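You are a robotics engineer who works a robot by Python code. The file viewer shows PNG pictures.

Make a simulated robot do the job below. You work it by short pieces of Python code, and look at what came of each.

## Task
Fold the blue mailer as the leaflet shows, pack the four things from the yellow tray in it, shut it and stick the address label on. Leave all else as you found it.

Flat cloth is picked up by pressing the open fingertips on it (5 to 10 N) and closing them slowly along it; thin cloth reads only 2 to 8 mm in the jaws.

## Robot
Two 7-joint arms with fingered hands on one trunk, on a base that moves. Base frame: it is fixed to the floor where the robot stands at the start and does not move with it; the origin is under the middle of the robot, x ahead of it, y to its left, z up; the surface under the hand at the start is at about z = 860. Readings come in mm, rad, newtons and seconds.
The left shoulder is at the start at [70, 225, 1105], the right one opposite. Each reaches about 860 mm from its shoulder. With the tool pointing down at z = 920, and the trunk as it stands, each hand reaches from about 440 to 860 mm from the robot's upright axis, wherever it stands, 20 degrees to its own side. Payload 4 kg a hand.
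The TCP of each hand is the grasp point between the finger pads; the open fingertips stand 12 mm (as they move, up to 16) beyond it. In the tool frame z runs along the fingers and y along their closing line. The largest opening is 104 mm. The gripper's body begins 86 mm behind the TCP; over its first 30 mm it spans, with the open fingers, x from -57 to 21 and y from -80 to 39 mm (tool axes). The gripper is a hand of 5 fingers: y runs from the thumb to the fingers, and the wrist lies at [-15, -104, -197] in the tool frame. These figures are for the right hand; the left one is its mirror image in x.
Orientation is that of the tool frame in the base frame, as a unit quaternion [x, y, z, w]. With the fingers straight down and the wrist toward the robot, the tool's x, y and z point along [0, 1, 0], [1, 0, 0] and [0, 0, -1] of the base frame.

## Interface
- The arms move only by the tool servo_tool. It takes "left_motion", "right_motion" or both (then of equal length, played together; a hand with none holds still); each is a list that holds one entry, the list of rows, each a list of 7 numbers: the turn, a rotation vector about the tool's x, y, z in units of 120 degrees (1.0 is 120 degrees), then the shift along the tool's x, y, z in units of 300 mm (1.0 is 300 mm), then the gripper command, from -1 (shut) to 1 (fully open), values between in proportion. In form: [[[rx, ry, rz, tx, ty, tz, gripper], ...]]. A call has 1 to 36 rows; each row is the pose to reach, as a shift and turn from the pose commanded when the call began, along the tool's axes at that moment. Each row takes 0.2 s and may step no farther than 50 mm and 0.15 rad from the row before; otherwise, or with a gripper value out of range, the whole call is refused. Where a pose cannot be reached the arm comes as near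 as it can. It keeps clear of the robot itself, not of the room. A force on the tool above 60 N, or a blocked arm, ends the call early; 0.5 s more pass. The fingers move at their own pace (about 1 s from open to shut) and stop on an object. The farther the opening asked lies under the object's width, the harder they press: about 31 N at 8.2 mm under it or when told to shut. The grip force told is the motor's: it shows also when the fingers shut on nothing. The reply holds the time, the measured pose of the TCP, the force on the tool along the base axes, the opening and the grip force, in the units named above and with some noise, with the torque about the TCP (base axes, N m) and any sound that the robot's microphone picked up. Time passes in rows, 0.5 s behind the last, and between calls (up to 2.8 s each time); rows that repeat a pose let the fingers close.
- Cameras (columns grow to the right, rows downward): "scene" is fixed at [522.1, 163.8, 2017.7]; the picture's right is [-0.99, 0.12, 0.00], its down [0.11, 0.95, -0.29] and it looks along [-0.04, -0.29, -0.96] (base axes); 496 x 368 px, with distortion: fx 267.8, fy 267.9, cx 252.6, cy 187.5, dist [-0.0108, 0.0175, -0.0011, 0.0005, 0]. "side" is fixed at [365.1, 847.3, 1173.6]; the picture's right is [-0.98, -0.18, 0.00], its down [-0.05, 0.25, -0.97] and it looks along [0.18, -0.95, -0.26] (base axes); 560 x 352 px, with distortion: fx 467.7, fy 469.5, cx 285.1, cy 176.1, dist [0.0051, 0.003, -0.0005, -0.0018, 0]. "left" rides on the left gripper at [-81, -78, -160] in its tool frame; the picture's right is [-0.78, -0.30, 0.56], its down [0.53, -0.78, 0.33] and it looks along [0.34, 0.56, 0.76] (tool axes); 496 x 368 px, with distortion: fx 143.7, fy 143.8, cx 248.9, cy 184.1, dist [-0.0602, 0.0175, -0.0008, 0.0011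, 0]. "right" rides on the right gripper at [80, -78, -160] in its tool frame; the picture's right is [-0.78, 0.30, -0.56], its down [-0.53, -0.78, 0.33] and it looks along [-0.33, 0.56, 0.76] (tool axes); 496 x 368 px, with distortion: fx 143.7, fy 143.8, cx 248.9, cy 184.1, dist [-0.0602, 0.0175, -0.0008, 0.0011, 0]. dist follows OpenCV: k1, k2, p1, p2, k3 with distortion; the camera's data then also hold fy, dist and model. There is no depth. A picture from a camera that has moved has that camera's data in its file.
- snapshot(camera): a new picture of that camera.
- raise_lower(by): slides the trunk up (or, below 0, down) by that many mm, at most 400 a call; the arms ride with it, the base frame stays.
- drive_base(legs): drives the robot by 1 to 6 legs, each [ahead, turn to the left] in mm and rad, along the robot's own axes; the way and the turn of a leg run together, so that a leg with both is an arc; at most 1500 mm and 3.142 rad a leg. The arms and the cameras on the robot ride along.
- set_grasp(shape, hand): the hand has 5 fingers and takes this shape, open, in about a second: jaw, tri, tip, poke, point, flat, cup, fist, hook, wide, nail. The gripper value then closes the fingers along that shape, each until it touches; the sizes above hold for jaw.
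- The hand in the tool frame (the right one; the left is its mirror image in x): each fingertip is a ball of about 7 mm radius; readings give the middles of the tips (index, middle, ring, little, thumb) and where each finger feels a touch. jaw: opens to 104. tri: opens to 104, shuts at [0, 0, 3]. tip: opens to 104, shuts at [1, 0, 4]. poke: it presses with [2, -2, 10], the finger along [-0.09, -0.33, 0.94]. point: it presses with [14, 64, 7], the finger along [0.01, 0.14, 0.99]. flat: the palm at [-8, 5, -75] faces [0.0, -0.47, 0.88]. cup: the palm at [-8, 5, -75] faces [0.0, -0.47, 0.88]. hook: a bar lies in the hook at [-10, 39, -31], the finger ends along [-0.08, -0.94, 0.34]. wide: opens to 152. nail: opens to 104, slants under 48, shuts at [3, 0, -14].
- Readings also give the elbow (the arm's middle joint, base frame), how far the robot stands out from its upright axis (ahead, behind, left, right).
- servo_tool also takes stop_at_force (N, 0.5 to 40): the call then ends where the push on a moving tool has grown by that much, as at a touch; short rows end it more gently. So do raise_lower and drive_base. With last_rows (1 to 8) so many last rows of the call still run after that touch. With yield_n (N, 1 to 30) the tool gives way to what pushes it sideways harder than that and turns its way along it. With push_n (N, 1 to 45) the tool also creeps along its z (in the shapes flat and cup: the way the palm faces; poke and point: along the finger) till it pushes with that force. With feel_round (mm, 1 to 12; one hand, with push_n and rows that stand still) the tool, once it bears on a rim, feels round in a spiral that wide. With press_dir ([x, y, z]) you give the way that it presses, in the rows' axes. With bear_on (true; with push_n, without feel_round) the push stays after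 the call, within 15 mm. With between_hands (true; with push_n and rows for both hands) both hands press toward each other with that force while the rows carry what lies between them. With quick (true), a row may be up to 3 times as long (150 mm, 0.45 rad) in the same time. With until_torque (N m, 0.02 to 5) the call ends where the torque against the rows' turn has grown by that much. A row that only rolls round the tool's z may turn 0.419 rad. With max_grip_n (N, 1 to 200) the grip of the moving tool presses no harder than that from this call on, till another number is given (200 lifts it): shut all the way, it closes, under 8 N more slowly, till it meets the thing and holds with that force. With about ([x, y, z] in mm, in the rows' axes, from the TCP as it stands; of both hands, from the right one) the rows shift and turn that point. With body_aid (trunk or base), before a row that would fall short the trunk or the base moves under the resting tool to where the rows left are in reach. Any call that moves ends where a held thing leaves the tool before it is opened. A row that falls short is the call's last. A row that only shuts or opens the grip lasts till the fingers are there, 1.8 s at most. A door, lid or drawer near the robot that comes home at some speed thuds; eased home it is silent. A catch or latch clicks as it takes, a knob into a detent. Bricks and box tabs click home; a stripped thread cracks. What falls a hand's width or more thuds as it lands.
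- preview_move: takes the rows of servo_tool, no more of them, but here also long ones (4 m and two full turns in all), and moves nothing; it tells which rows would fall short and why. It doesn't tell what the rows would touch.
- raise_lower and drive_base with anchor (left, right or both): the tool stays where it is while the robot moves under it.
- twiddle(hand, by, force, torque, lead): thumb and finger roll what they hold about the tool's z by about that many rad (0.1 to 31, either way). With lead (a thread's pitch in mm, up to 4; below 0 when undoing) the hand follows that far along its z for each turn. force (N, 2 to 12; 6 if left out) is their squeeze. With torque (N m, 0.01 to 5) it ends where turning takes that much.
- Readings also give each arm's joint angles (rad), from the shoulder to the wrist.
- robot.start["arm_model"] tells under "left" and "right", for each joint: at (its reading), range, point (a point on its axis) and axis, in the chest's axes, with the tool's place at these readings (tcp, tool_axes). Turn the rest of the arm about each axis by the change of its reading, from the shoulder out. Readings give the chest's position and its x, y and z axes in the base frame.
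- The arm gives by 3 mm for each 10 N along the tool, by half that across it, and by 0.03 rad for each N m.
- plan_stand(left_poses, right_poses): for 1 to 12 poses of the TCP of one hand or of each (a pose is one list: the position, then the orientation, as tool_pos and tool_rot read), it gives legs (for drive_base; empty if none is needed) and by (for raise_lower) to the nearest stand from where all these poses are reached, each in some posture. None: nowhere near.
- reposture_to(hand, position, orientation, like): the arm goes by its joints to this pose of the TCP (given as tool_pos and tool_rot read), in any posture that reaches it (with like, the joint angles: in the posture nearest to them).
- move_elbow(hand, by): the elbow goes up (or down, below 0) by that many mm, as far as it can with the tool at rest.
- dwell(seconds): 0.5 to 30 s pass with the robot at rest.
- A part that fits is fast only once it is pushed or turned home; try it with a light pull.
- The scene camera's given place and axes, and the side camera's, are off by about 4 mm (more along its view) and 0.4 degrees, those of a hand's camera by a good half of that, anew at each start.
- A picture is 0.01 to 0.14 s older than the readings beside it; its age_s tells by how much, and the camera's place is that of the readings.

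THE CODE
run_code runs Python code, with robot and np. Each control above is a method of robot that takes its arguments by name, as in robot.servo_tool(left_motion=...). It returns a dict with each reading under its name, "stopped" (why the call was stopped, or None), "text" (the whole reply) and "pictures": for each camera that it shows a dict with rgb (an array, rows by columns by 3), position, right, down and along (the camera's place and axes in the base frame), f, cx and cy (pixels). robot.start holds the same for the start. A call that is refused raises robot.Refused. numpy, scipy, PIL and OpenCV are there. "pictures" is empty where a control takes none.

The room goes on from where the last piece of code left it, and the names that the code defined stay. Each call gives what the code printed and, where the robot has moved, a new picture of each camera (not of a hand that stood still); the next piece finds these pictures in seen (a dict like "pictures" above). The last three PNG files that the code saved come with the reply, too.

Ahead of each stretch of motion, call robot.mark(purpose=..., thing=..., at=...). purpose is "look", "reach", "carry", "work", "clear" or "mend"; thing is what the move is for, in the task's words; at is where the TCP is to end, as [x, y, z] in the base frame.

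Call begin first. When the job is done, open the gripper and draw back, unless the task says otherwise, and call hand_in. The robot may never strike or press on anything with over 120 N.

Request:
begin()

```text
The code runs in /workdir/runs/start0.
time_s: 0.0
left_tool_pos: [607.5, -72.3, 1155.0]
left_tool_rot: [0.707, 0.707, -0.001, 0.0]
left_force: [-0.6, -0.3, -0.1]
left_torque: [-0.02, 0.01, 0.01]
left_gripper_width: 103.6
left_grasp_force: 0.0
left_shape: jaw
left_fingertips: [[-6.6, 57.7, 2.9], [10.5, 59.0, 3.2], [28.5, 59.9, 0.2], [43.5, 57.0, -19.4], [-0.1, -59.1, 1.7]]
left_joint angles: [1.566, -0.339, -0.457, 1.056, 0.188, -2.002, 0.618]
left_elbow: [380.6, 106.4, 1117.3]
right_tool_pos: [379.7, -461.6, 1124.4]
right_tool_rot: [0.707, 0.707, 0.0, 0.0]
right_force: [0.5, -0.5, -0.4]
right_torque: [-0.01, -0.05, 0.02]
right_gripper_width: 104.0
right_grasp_force: 0.1
right_shape: jaw
right_fingertips: [[6.7, 58.4, 3.0], [-11.3, 59.6, 4.0], [-27.9, 59.2, 0.5], [-42.9, 57.2, -19.5], [0.2, -59.1, 2.3]]
right_joint angles: [0.178, 1.459, 0.707, 1.962, 1.567, -1.826, 0.328]
right_elbow: [88.7, -553.8, 1085.9]
trunk travel left (down, up): [-600.0, 340.0]
robot x, y, heading: [2.5, 0.1, -0.003]
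stands out: [682.0, 270.0, 308.0, 619.0]
chest position: [0.9, -0.5, 1104.9]
chest axes: [[1.0, 0.0, -0.0002], [0.0, 1.0, 0.0003], [0.0002, -0.0003, 1.0]]
at 0 s; pictures: scene, right, left, side
```

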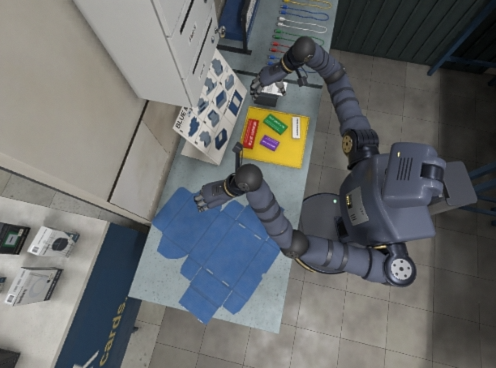

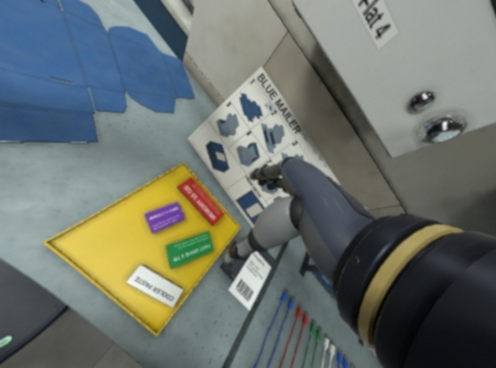

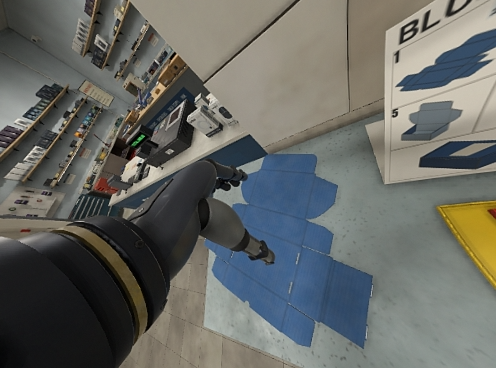

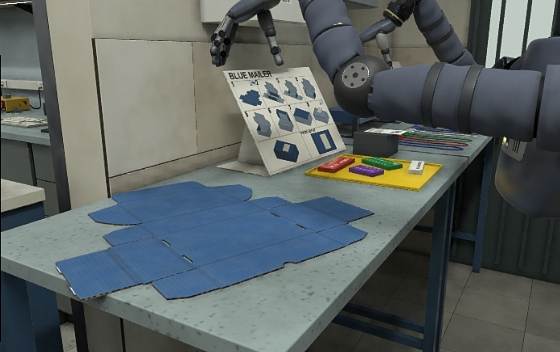

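```python
import numpy as np, cv2, json
from PIL import Image
print(robot.start.keys())
P=robot.start['pictures']
for k,v in P.items():
    print(k,{a:(b if a!='rgb' else b.shape) for a,b in v.items()})
def up(img,box=None,s=4,name='a.png'):
    if box is not None:
        x0,y0,x1,y1=box; img=img[y0:y1,x0:x1]
    im=cv2.resize(img,None,fx=s,fy=s,interpolation=cv2.INTER_CUBIC)
    Image.fromarray(im).save(name)
up(P['scene']['rgb'],(120,30,340,340),4,'a.png')
up(P['side']['rgb'],(200,55,460,200),5,'b.png')
up(P['right']['rgb'],(160,50,360,320),4,'c.png')
print(robot.start['arm_model'])
print(robot.start['text'])
```

```text
dict_keys(['stopped', 'text', 'time_s', 'left_tool_pos', 'left_tool_rot', 'left_force', 'left_torque', 'left_gripper_width', 'left_grasp_force', 'left_shape', 'left_fingertips', 'left_joint angles', 'left_elbow', 'right_tool_pos', 'right_tool_rot', 'right_force', 'right_torque', 'right_gripper_width', 'right_grasp_force', 'right_shape', 'right_fingertips', 'right_joint angles', 'right_elbow', 'trunk travel left (down, up)', 'robot x, y, heading', 'stands out', 'chest position', 'chest axes', 'pictures', 'arm_model'])
scene {'position': array([ 522.1,  163.8, 2017.7]), 'right': array([-0.9928,  0.1195,  0.    ]), 'down': array([ 0.1143,  0.9492, -0.2931]), 'along': array([-0.035 , -0.291 , -0.9561]), 'f': 267.8, 'cx': 252.6, 'cy': 187.5, 'fy': 267.9, 'dist': array([-0.0108,  0.0175, -0.0011,  0.0005,  0.    ]), 'model': 'radial', 'age_s': 0.068, 'rgb': (368, 496, 3)}
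right {'position': array([ 300.5, -382.4, 1283.5]), 'right': array([ 0.2951, -0.7777,  0.5552]), 'down': array([-0.7777, -0.533 , -0.3333]), 'along': array([ 0.555 , -0.3335, -0.762 ]), 'f': 143.7, 'cx': 248.9, 'cy': 184.1, 'fy': 143.8, 'dist': array([-0.0602,  0.0175, -0.0008,  0.0011,  0.    ]), 'model': 'radial', 'age_s': 0.027, 'rgb': (368, 496, 3)}
left {'position': array([ 529.2, -153.8, 1315.8]), 'right': array([-0.2956, -0.7761, -0.557 ]), 'down': array([-0.7776,  0.5342, -0.3317]), 'along': array([ 0.555 ,  0.3351, -0.7613]), 'f': 143.7, 'cx': 248.9, 'cy': 184.1, 'fy': 143.8, 'dist': array([-0.0602,  0.0175, -0.0008,  0.0011,  0.    ]), 'model': 'radial', 'age_s': 0.026, 'rgb': (368, 496, 3)}
side {'position': array([ 365.1,  847.3, 1173.6]), 'right': array([-0.9833, -0.1818,  0.    ]), 'down': array([-0.0471,  0.2546, -0.9659]), 'along': array([ 0.1756, -0.9498, -0.2589]), 'f': 467.7, 'cx': 285.1, 'cy': 176.1, 'fy': 469.5, 'dist': array([ 0.0051,  0.003 , -0.0005, -0.0018,  0.    ]), 'model': 'radial', 'age_s': 0.07, 'rgb': (352, 560, 3)}
{'left': {'at': [1.56521, -0.33947, -0.45797, 1.05558, 0.1885, -2.00137, 0.61854], 'range': [[-1.15192, 2.96706], [-0.40143, 2.56563], [-2.56563, 2.56563], [0.03491, 2.51327], [-2.86234, 2.86234], [-2.00713, 2.00713], [-3.00197, 3.00197]], 'point': [[69.8, 155.3, 0.0], [69.8, 225.3, 0.0], [163.2, 192.3, -0.5], [378.1, 107.1, 16.3], [429.8, 53.2, 84.6], [501.6, -57.9, 248.8], [534.7, -57.8, 204.9]], 'axis': [[0.0, -1.0, 0.0003], [0.0054, 0.0003, 1.0], [-0.9429, 0.3329, 0.005], [-0.301, -0.8459, -0.4404], [-0.3407, 0.5267, -0.7788], [-0.4625, -0.8151, -0.3489], [-0.6015, -0.0006, 0.7989]], 'slides': [False, False, False, False, False, False, False], 'tcp': [606.0, -72.8, 51.5], 'tool_axes': [[-0.0008, 1.0, 0.0001], [1.0, 0.0008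, -0.0004], [-0.0004, 0.0001, -1.0]]}, 'right': {'at': [0.17715, 1.4591, 0.70633, 1.9614, 1.56765, -1.82579, 0.32795], 'range': [[-1.15192, 2.96706], [-0.40143, 2.56563], [-2.56563, 2.56563], [0.03491, 2.51327], [-2.86234, 2.86234], [-2.00713, 2.00713], [-3.00197, 3.00197]], 'point': [[69.8, -154.7, 0.1], [69.8, -224.7, 0.1], [71.8, -323.1, -10.7], [89.0, -554.1, -20.6], [151.7, -542.1, 57.9], [273.9, -476.4, 216.6], [307.0, -476.4, 172.7]], 'axis': [[0.0, -1.0, 0.0003], [-0.9843, 0.0, -0.1764], [0.0197, -0.9938, -0.1095], [-0.7722, -0.0847, 0.6297], [0.5797, 0.3116, 0.7529], [0.2576, -0.9467, 0.1935], [0.6018, 0.0005, -0.7987]], 'slides': [False, False, False, False, False, False, False], 'tcp': [378.3, -461.3, 19.4], 'tool_axes': [[-0.0004, 1.0, 0.0003], [1.0, 0.0004, -0.0001], [-0.0001, 0.0003, -1.0]]}}
time_s: 0.0
left_tool_pos: [607.5, -72.3, 1155.0]
left_tool_rot: [0.707, 0.707, -0.001, 0.0]
left_force: [-0.6, -0.3, -0.1]
left_torque: [-0.02, 0.01, 0.01]
left_gripper_width: 103.6
left_grasp_force: 0.0
left_shape: jaw
left_fingertips: [[-6.6, 57.7, 2.9], [10.5, 59.0, 3.2], [28.5, 59.9, 0.2], [43.5, 57.0, -19.4], [-0.1, -59.1, 1.7]]
left_joint angles: [1.566, -0.339, -0.457, 1.056, 0.188, -2.002, 0.618]
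left_elbow: [380.6, 106.4, 1117.3]
right_tool_pos: [379.7, -461.6, 1124.4]
right_tool_rot: [0.707, 0.707, 0.0, 0.0]
right_force: [0.5, -0.5, -0.4]
right_torque: [-0.01, -0.05, 0.02]
right_gripper_width: 104.0
right_grasp_force: 0.1
right_shape: jaw
right_fingertips: [[6.7, 58.4, 3.0], [-11.3, 59.6, 4.0], [-27.9, 59.2, 0.5], [-42.9, 57.2, -19.5], [0.2, -59.1, 2.3]]
right_joint angles: [0.178, 1.459, 0.707, 1.962, 1.567, -1.826, 0.328]
right_elbow: [88.7, -553.8, 1085.9]
trunk travel left (down, up): [-600.0, 340.0]
robot x, y, heading: [2.5, 0.1, -0.003]
stands out: [682.0, 270.0, 308.0, 619.0]
chest position: [0.9, -0.5, 1104.9]
chest axes: [[1.0, 0.0, -0.0002], [0.0, 1.0, 0.0003], [0.0002, -0.0003, 1.0]]
at 0 s; pictures: a.png, b.png, c.png
```

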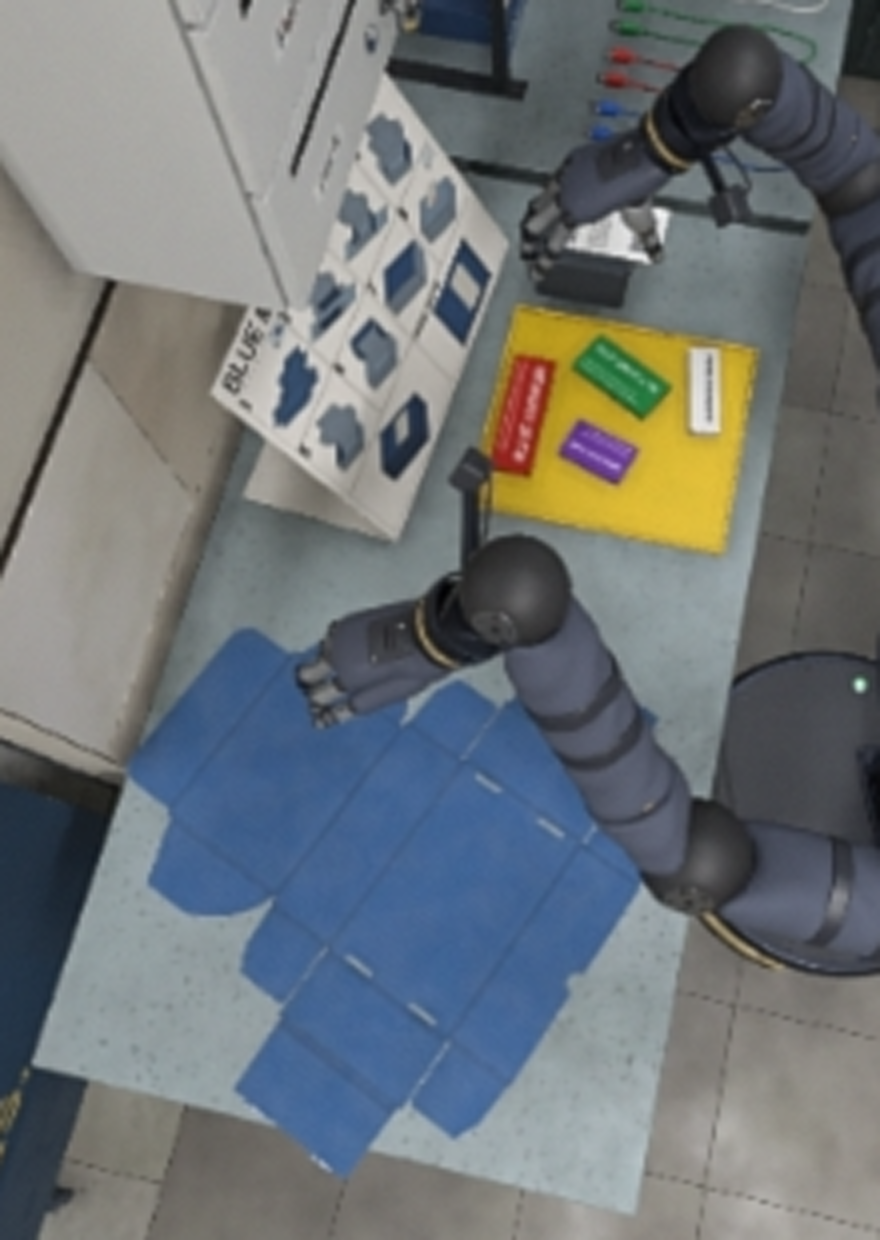

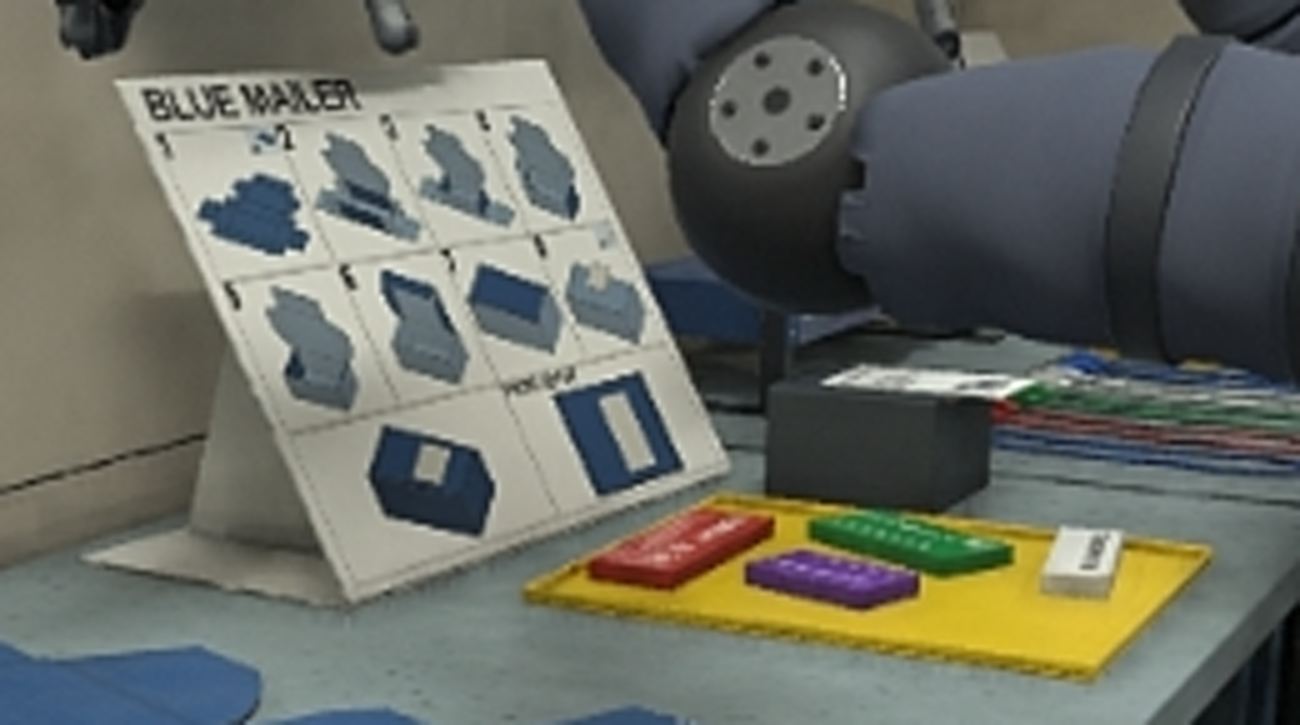

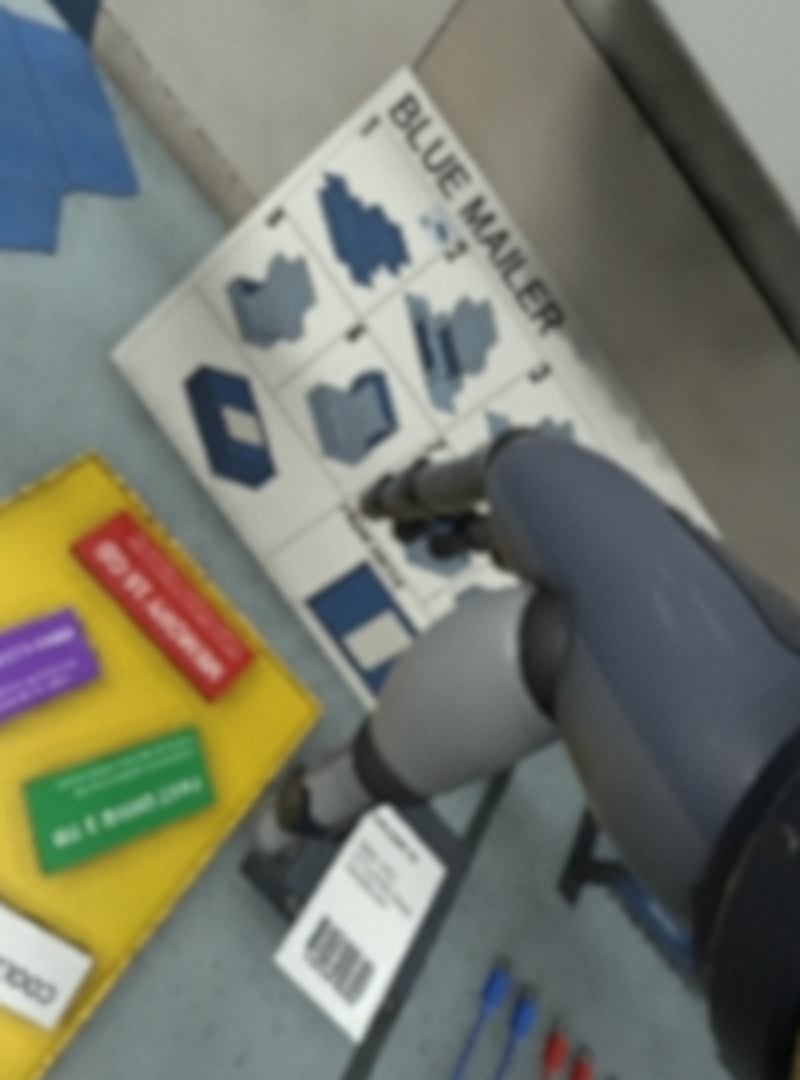

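```python
from scipy.spatial.transform import Rotation as Rot
def K(c): return np.array([[c['f'],0,c['cx']],[0,c['fy'],c['cy']],[0,0,1.]])
def RM(c):
    M=np.array([c['right'],c['down'],c['along']]); u,s,v=np.linalg.svd(M); return u@v
def proj(c,X):
    X=np.asarray(X,float); sh=X.shape; X=X.reshape(-1,3)
    Y=(X-c['position'])@RM(c).T
    z=np.maximum(Y[:,2],1e-3)
    x=Y[:,0]/z; y=Y[:,1]/z; k1,k2,p1,p2,k3=c['dist']; r2=x*x+y*y
    d=1+k1*r2+k2*r2*r2+k3*r2**3
    xd=x*d+2*p1*x*y+p2*(r2+2*x*x); yd=y*d+p1*(r2+2*y*y)+2*p2*x*y
    uv=np.stack([c['f']*xd+c['cx'],c['fy']*yd+c['cy']],1)
    uv[Y[:,2]<=1e-3]=-1e4
    return uv.reshape(sh[:-1]+(2,))
def ray(c,uv):
    p=cv2.undistortPointsIter(np.array(uv,float).reshape(-1,1,2),K(c),np.array(c['dist']),None,None,(cv2.TERM_CRITERIA_COUNT|cv2.TERM_CRITERIA_EPS,100,1e-9)).reshape(-1,2)
    d=np.c_[p,np.ones(len(p))]@RM(c); d/=np.linalg.norm(d,axis=1)[:,None]
    return d if np.ndim(uv)>1 else d[0]
def onz(c,uv,z):
    d=ray(c,uv); t=(z-c['position'][2])/d[...,2]
    return c['position']+d*np.asarray(t)[...,None]
def tri(obs):
    A=np.zeros((3,3)); b=np.zeros(3)
    for c,uv in obs:
        d=ray(c,uv); M=np.eye(3)-np.outer(d,d); A+=M; b+=M@c['position']
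    X=np.linalg.solve(A,b)
    return X,[np.round(proj(c,X)-uv,1) for c,uv in obs]
def rect(c,o,ex,ey,w,h,s=1.,img=None):
    # o top-left 3D, ex right, ey down (unit), w,h in mm, s px per mm
    u,v=np.meshgrid(np.arange(int(w*s))/s,np.arange(int(h*s))/s)
    X=np.asarray(o,float)+u[...,None]*np.asarray(ex,float)+v[...,None]*np.asarray(ey,float)
    m=proj(c,X).astype(np.float32)
    return cv2.remap(c['rgb'] if img is None else img,m[...,0],m[...,1],cv2.INTER_CUBIC)
def top(c,x1,y1,w,h,z,s=1.,grid=50):
    # picture up = +x, left = +y
    im=rect(c,[x1,y1,z],[0,-1,0],[-1,0,0],w,h,s).copy()
    if grid:
        ov=im.copy()
        for x in np.arange(np.floor(x1/grid)*grid,x1-h,-grid):
            v=int((x1-x)*s); cv2.line(ov,(0,v),(im.shape[1],v),(255,255,0),1); cv2.putText(im,str(int(x)),(2,v-2),0,0.4,(255,0,0),1)
        for y in np.arange(np.floor(y1/grid)*grid,y1-w,-grid):
            u=int((y1-y)*s); cv2.line(ov,(u,0),(u,im.shape[0]),(255,255,0),1); cv2.putText(im,str(int(y)),(u+2,12),0,0.4,(255,0,0),1)
        im=cv2.addWeighted(im,0.8,ov,0.2,0)
    return im
def save(im,n): Image.fromarray(im).save(n)
def avg(cam,n=6):
    cs=[robot.snapshot(camera=cam)['pictures'][cam] for i in range(n)]
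    c=dict(cs[-1]); c['rgb']=np.clip(np.mean([x['rgb'].astype(float) for x in cs],0)+.5,0,255).astype(np.uint8)
    for k in ['position','right','down','along']: c[k]=np.mean([x[k] for x in cs],0)
    return c
A0={k:avg(k,8) for k in ['scene','side','left','right']}
save(top(A0['scene'],900,650,1300,700,860,1.1),'a.png')
save(top(A0['side'],900,650,1300,700,860,1.1),'b.png')
save(top(A0['left'],900,650,1300,700,860,1.1),'c.png')
```

```text
at 0 s; pictures: a.png, b.png, c.png
```

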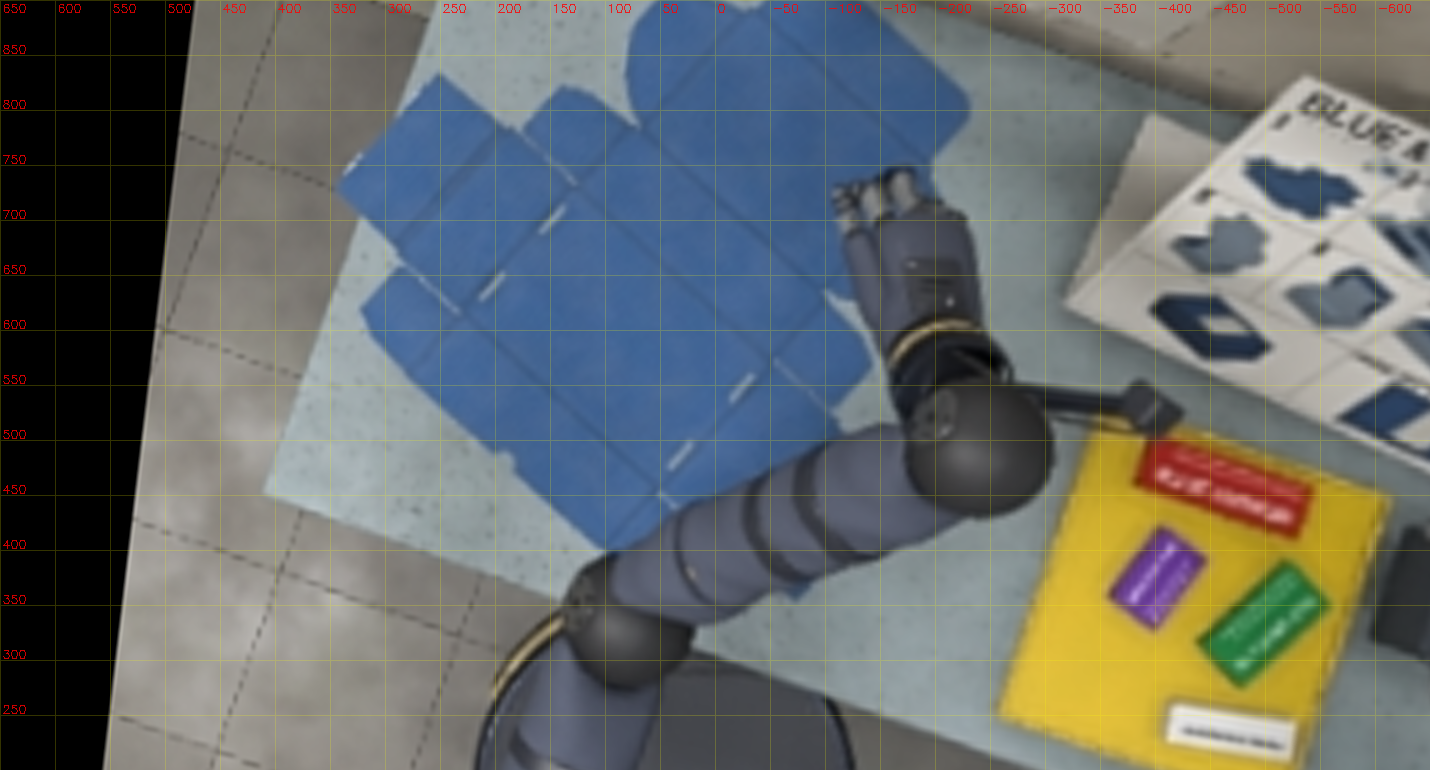

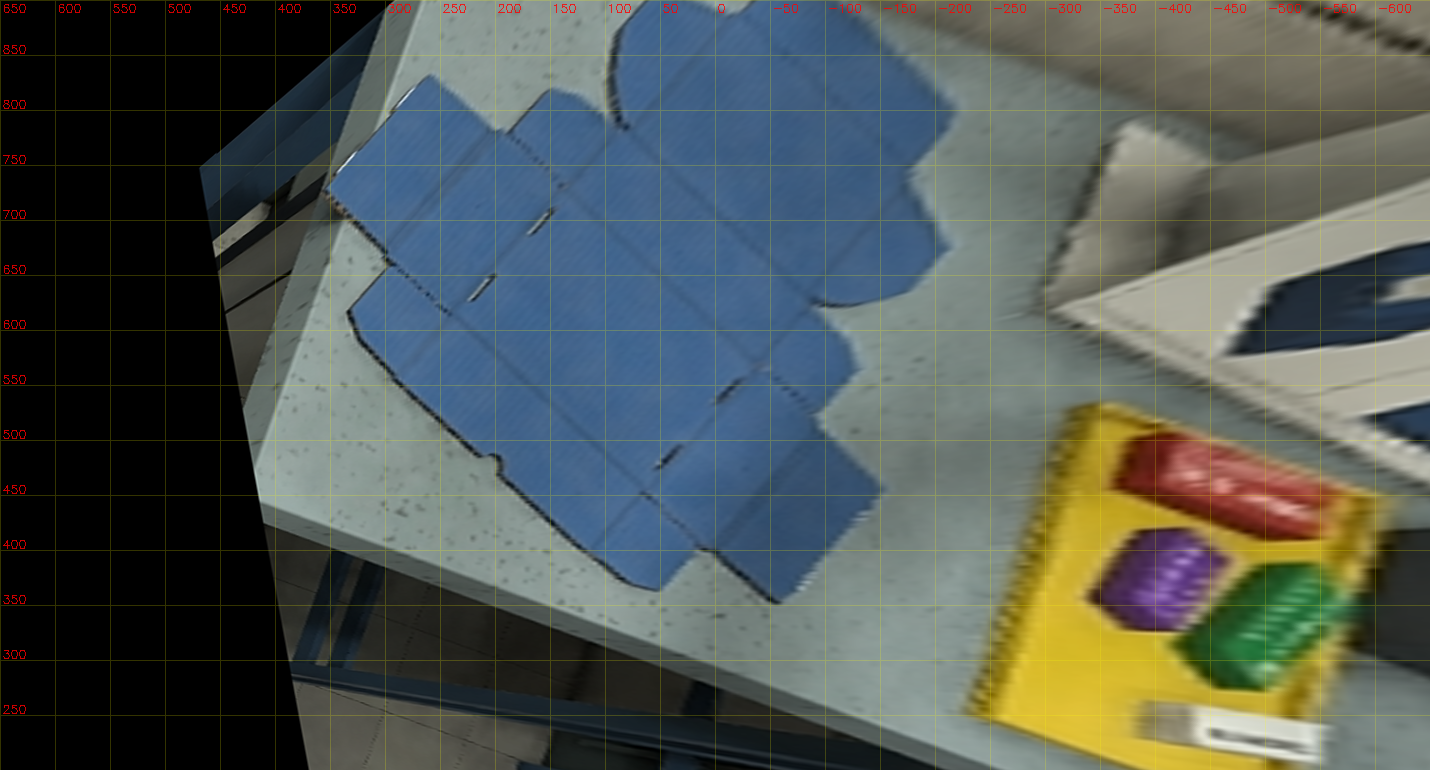

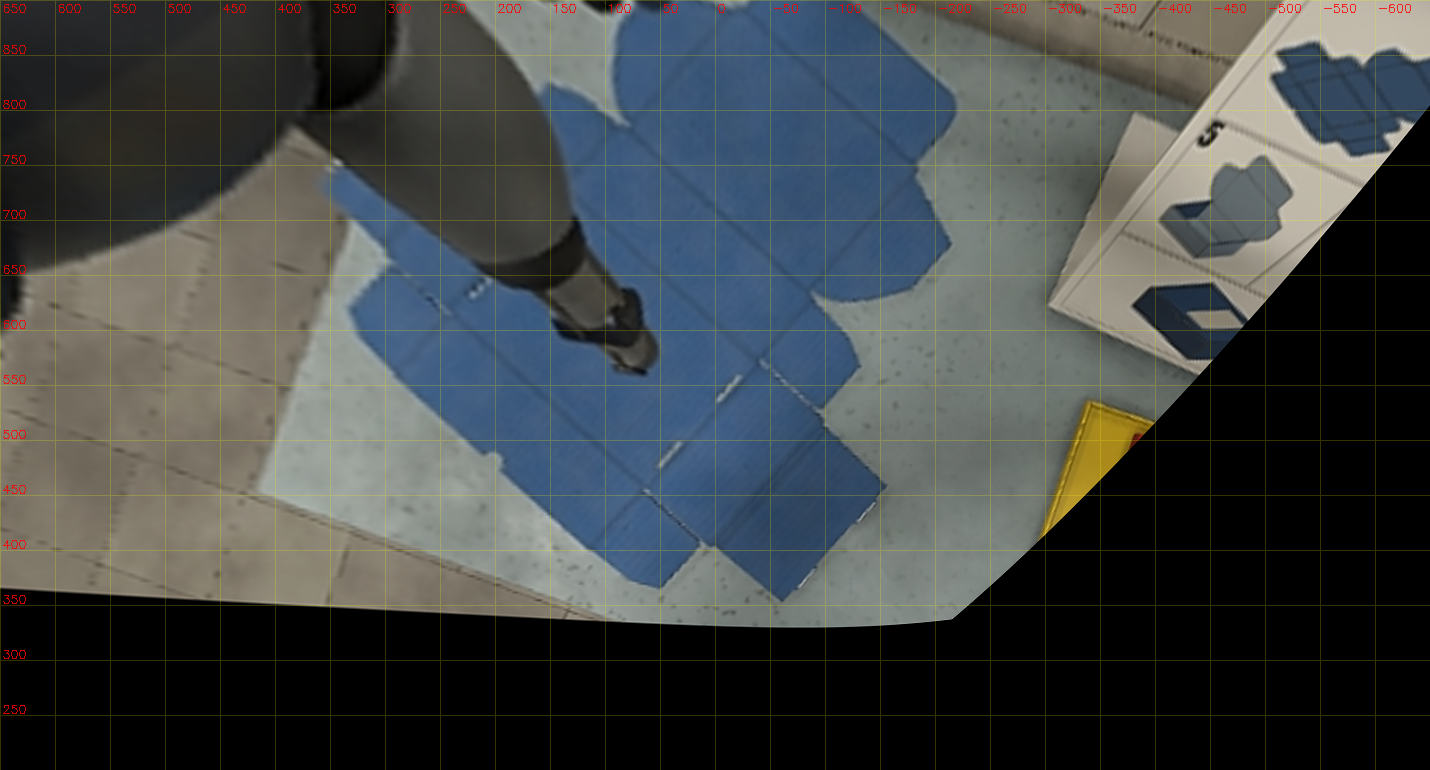

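```python
sc,sd,cl,cr=A0['scene'],A0['side'],A0['left'],A0['right']
def pa(u,v,box,s): return np.array([box[0]+(u+.5)/s-.5,box[1]+(v+.5)/s-.5])
TL,e=tri([(sc,pa(212,393,(120,30),4)),(sd,pa(117,80,(200,55),5)),(cr,pa(408,65,(160,50),4))]);print(TL,e)
BL,e=tri([(sc,pa(395,540,(120,30),4)),(sd,pa(352,603,(200,55),5)),(cr,pa(112,355,(160,50),4))]);print(BL,e)
BR,e=tri([(sc,pa(507,243,(120,30),4)),(sd,pa(733,470,(200,55),5))]);print(BR,e)
ex=(BR-BL);W=np.linalg.norm(ex);ex/=W; ey=BL-TL; ey-=ex*(ey@ex); H=np.linalg.norm(ey); ey/=H
print(W,H,ex,ey)
LEAF=(TL,ex,ey,W,H)
for c,n in [(sd,'a.png'),(cr,'b.png'),(sc,'c.png')]:
    save(rect(c,TL-10*ex-10*ey,ex,ey,W+20,H+20,3),n)
```

```text
[ 757.52940365 -369.04209338 1125.11823018] [array([0.4, 1.4]), array([-0.3, -1.4]), array([1.1, 1.6])]
[ 620.26061953 -307.01729045  863.37470079] [array([1. , 1.8]), array([-0.6, -1.5]), array([2.2, 1.1])]
[ 446.36695388 -709.76902366  854.52250236] [array([ 0.5, -0.1]), array([-0.8,  0.1])]
438.77822071876585 301.9799806199181 [-0.39631335 -0.91789363 -0.02017465] [-0.45095365  0.2137522  -0.86657417]
at 0 s; pictures: a.png, b.png, c.png
```

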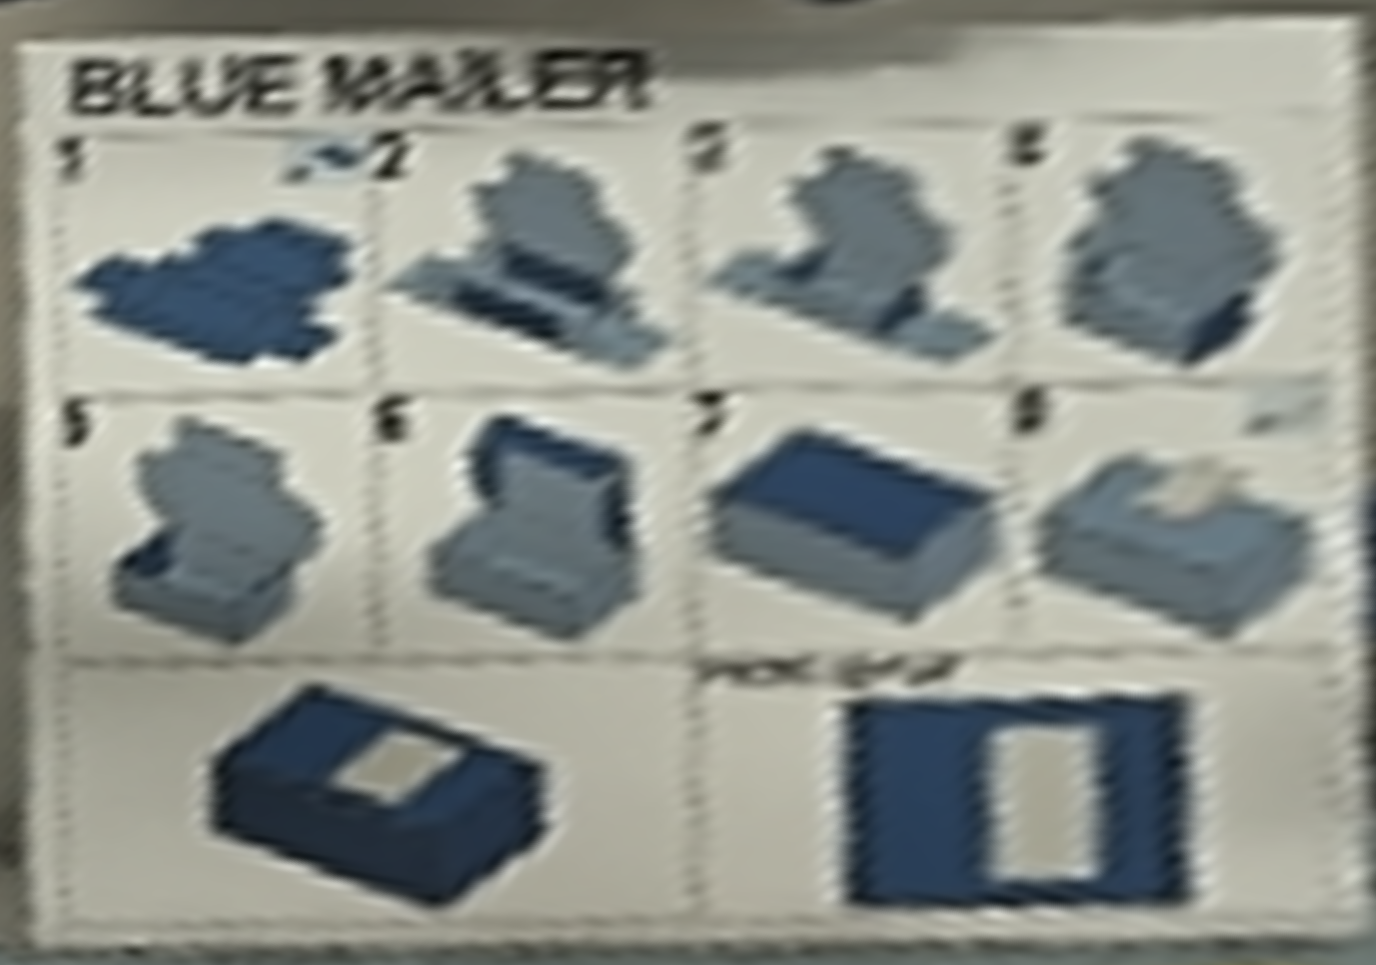

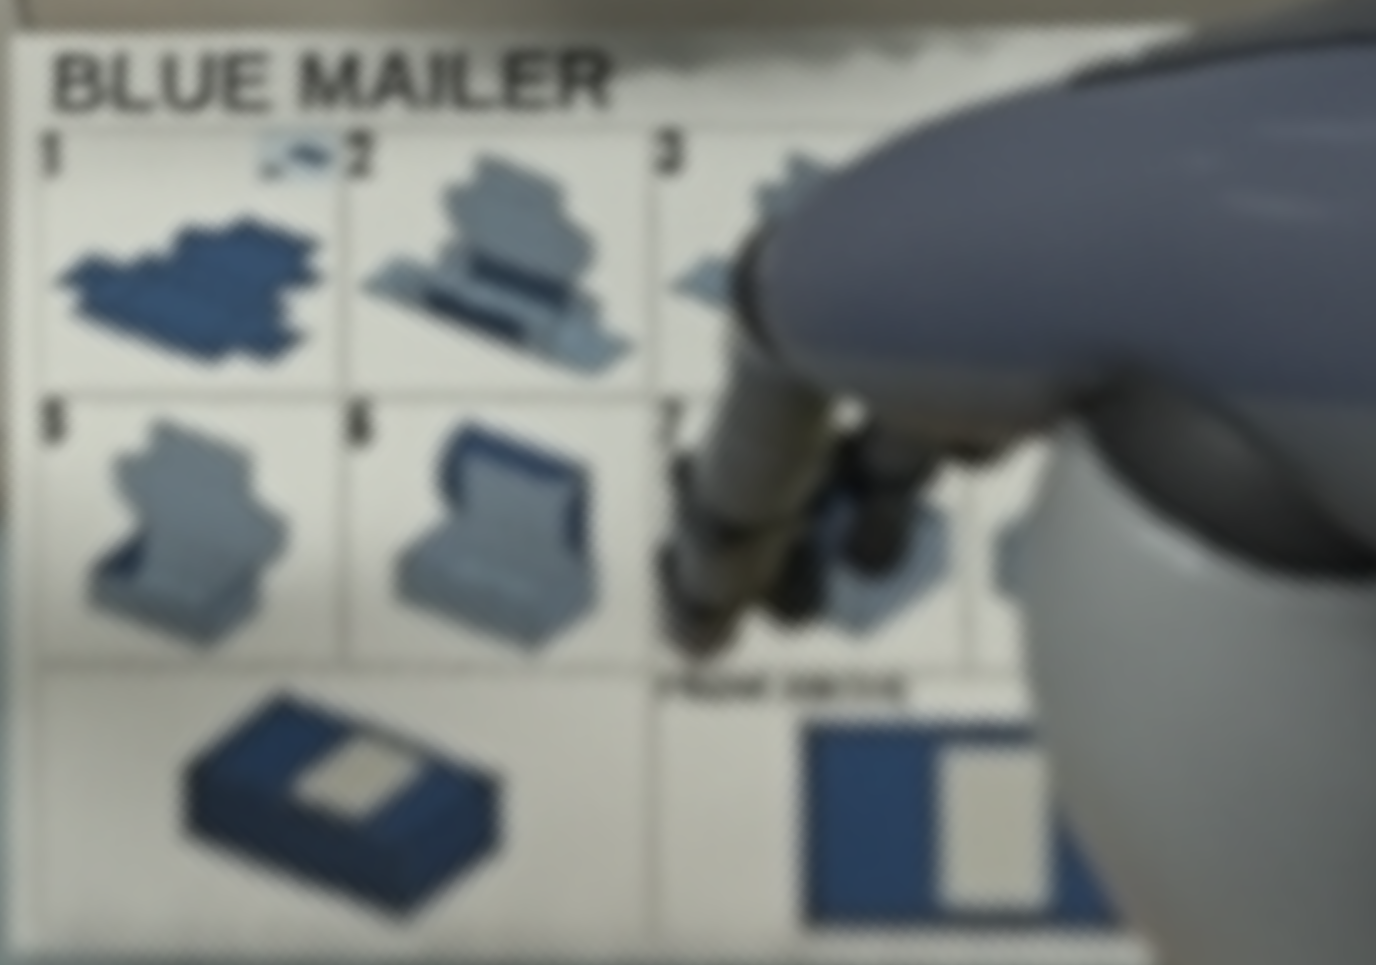

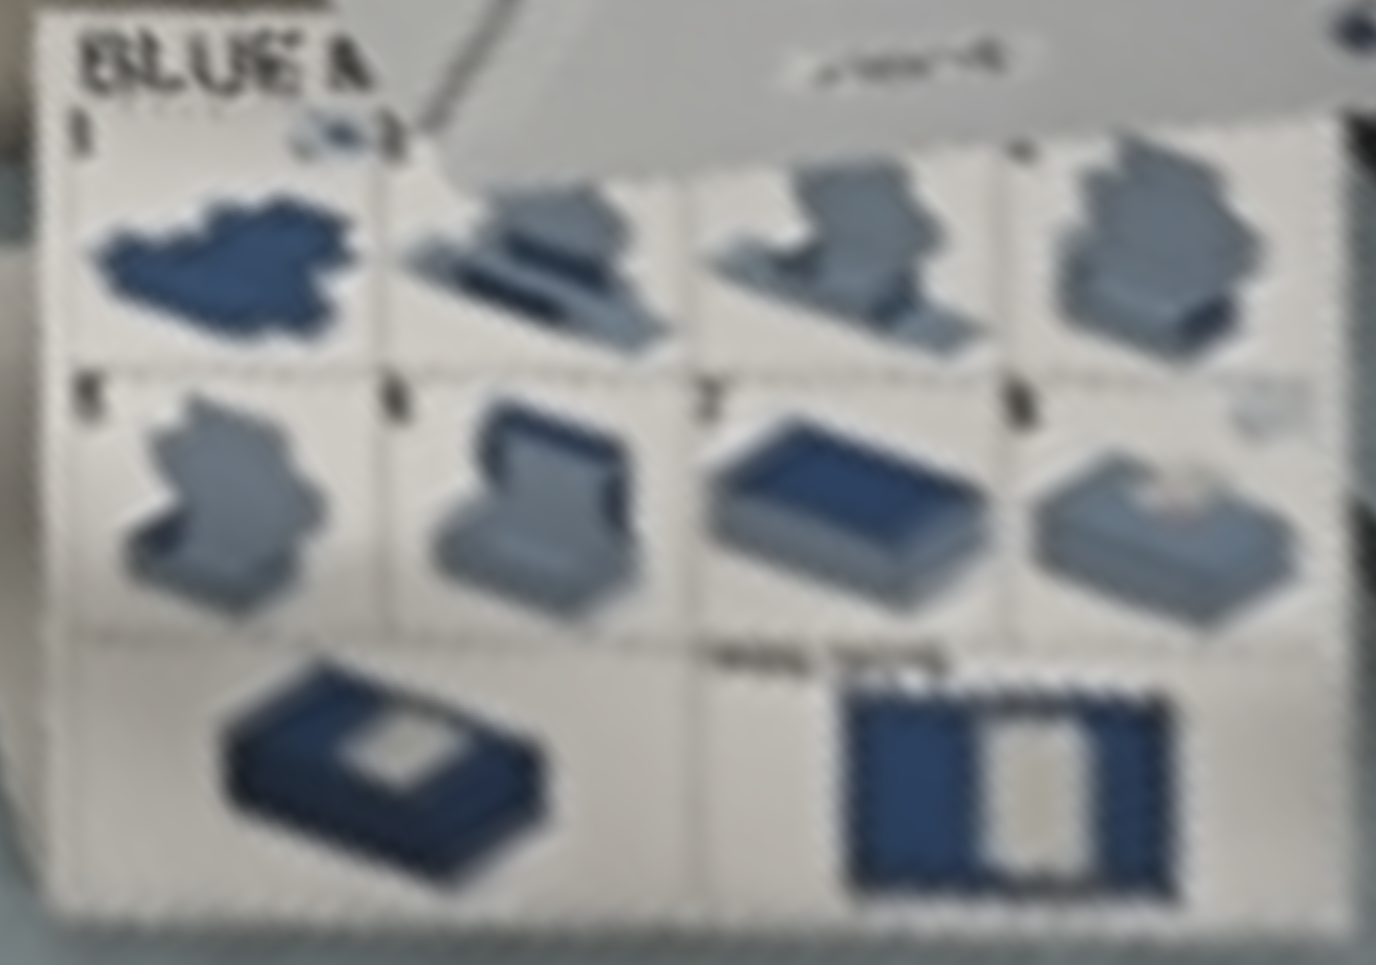

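```python
def frame(cx,cy,deg):
    a=np.radians(deg); v=np.array([np.cos(a),np.sin(a),0]); u=np.array([np.sin(a),-np.cos(a),0]); return np.array([cx,cy,860.]),u,v
BF=frame(591,100,-42.7)
def btop(c,F,u0,u1,v0,v1,z,s=2,grid=20,img=None):
    o,u,v=F
    im=rect(c,o+u0*u+v1*v+np.array([0,0,z]),u,-v,u1-u0,v1-v0,s,img).copy()
    if grid:
        ov=im.copy()
        for a in np.arange(np.ceil(u0/grid)*grid,u1,grid):
            p=int(round((a-u0)*s)); cv2.line(ov,(p,0),(p,im.shape[0]),(255,255,0),1); cv2.putText(im,str(int(a)),(p-12,12),0,0.35,(255,0,0),1)
        for b in np.arange(np.ceil(v0/grid)*grid,v1,grid):
            p=int(round((v1-b)*s)); cv2.line(ov,(0,p),(im.shape[1],p),(255,255,0),1); cv2.putText(im,str(int(b)),(2,p+3),0,0.35,(255,0,0),1)
        im=cv2.addWeighted(im,0.88,ov,0.12,0)
    return im
def enh(im,g=2.0,s=12):
    f=im.astype(np.float32); b=cv2.GaussianBlur(f,(0,0),s); return np.clip(b+g*(f-b)+15,0,255).astype(np.uint8)
for c,n in [(sd,'a.png'),(cl,'b.png'),(sc,'c.png')]:
    save(enh(btop(c,BF,-300,300,-180,400,2,2.2,0)),n)
```

```text
at 0 s; pictures: a.png, b.png, c.png
```

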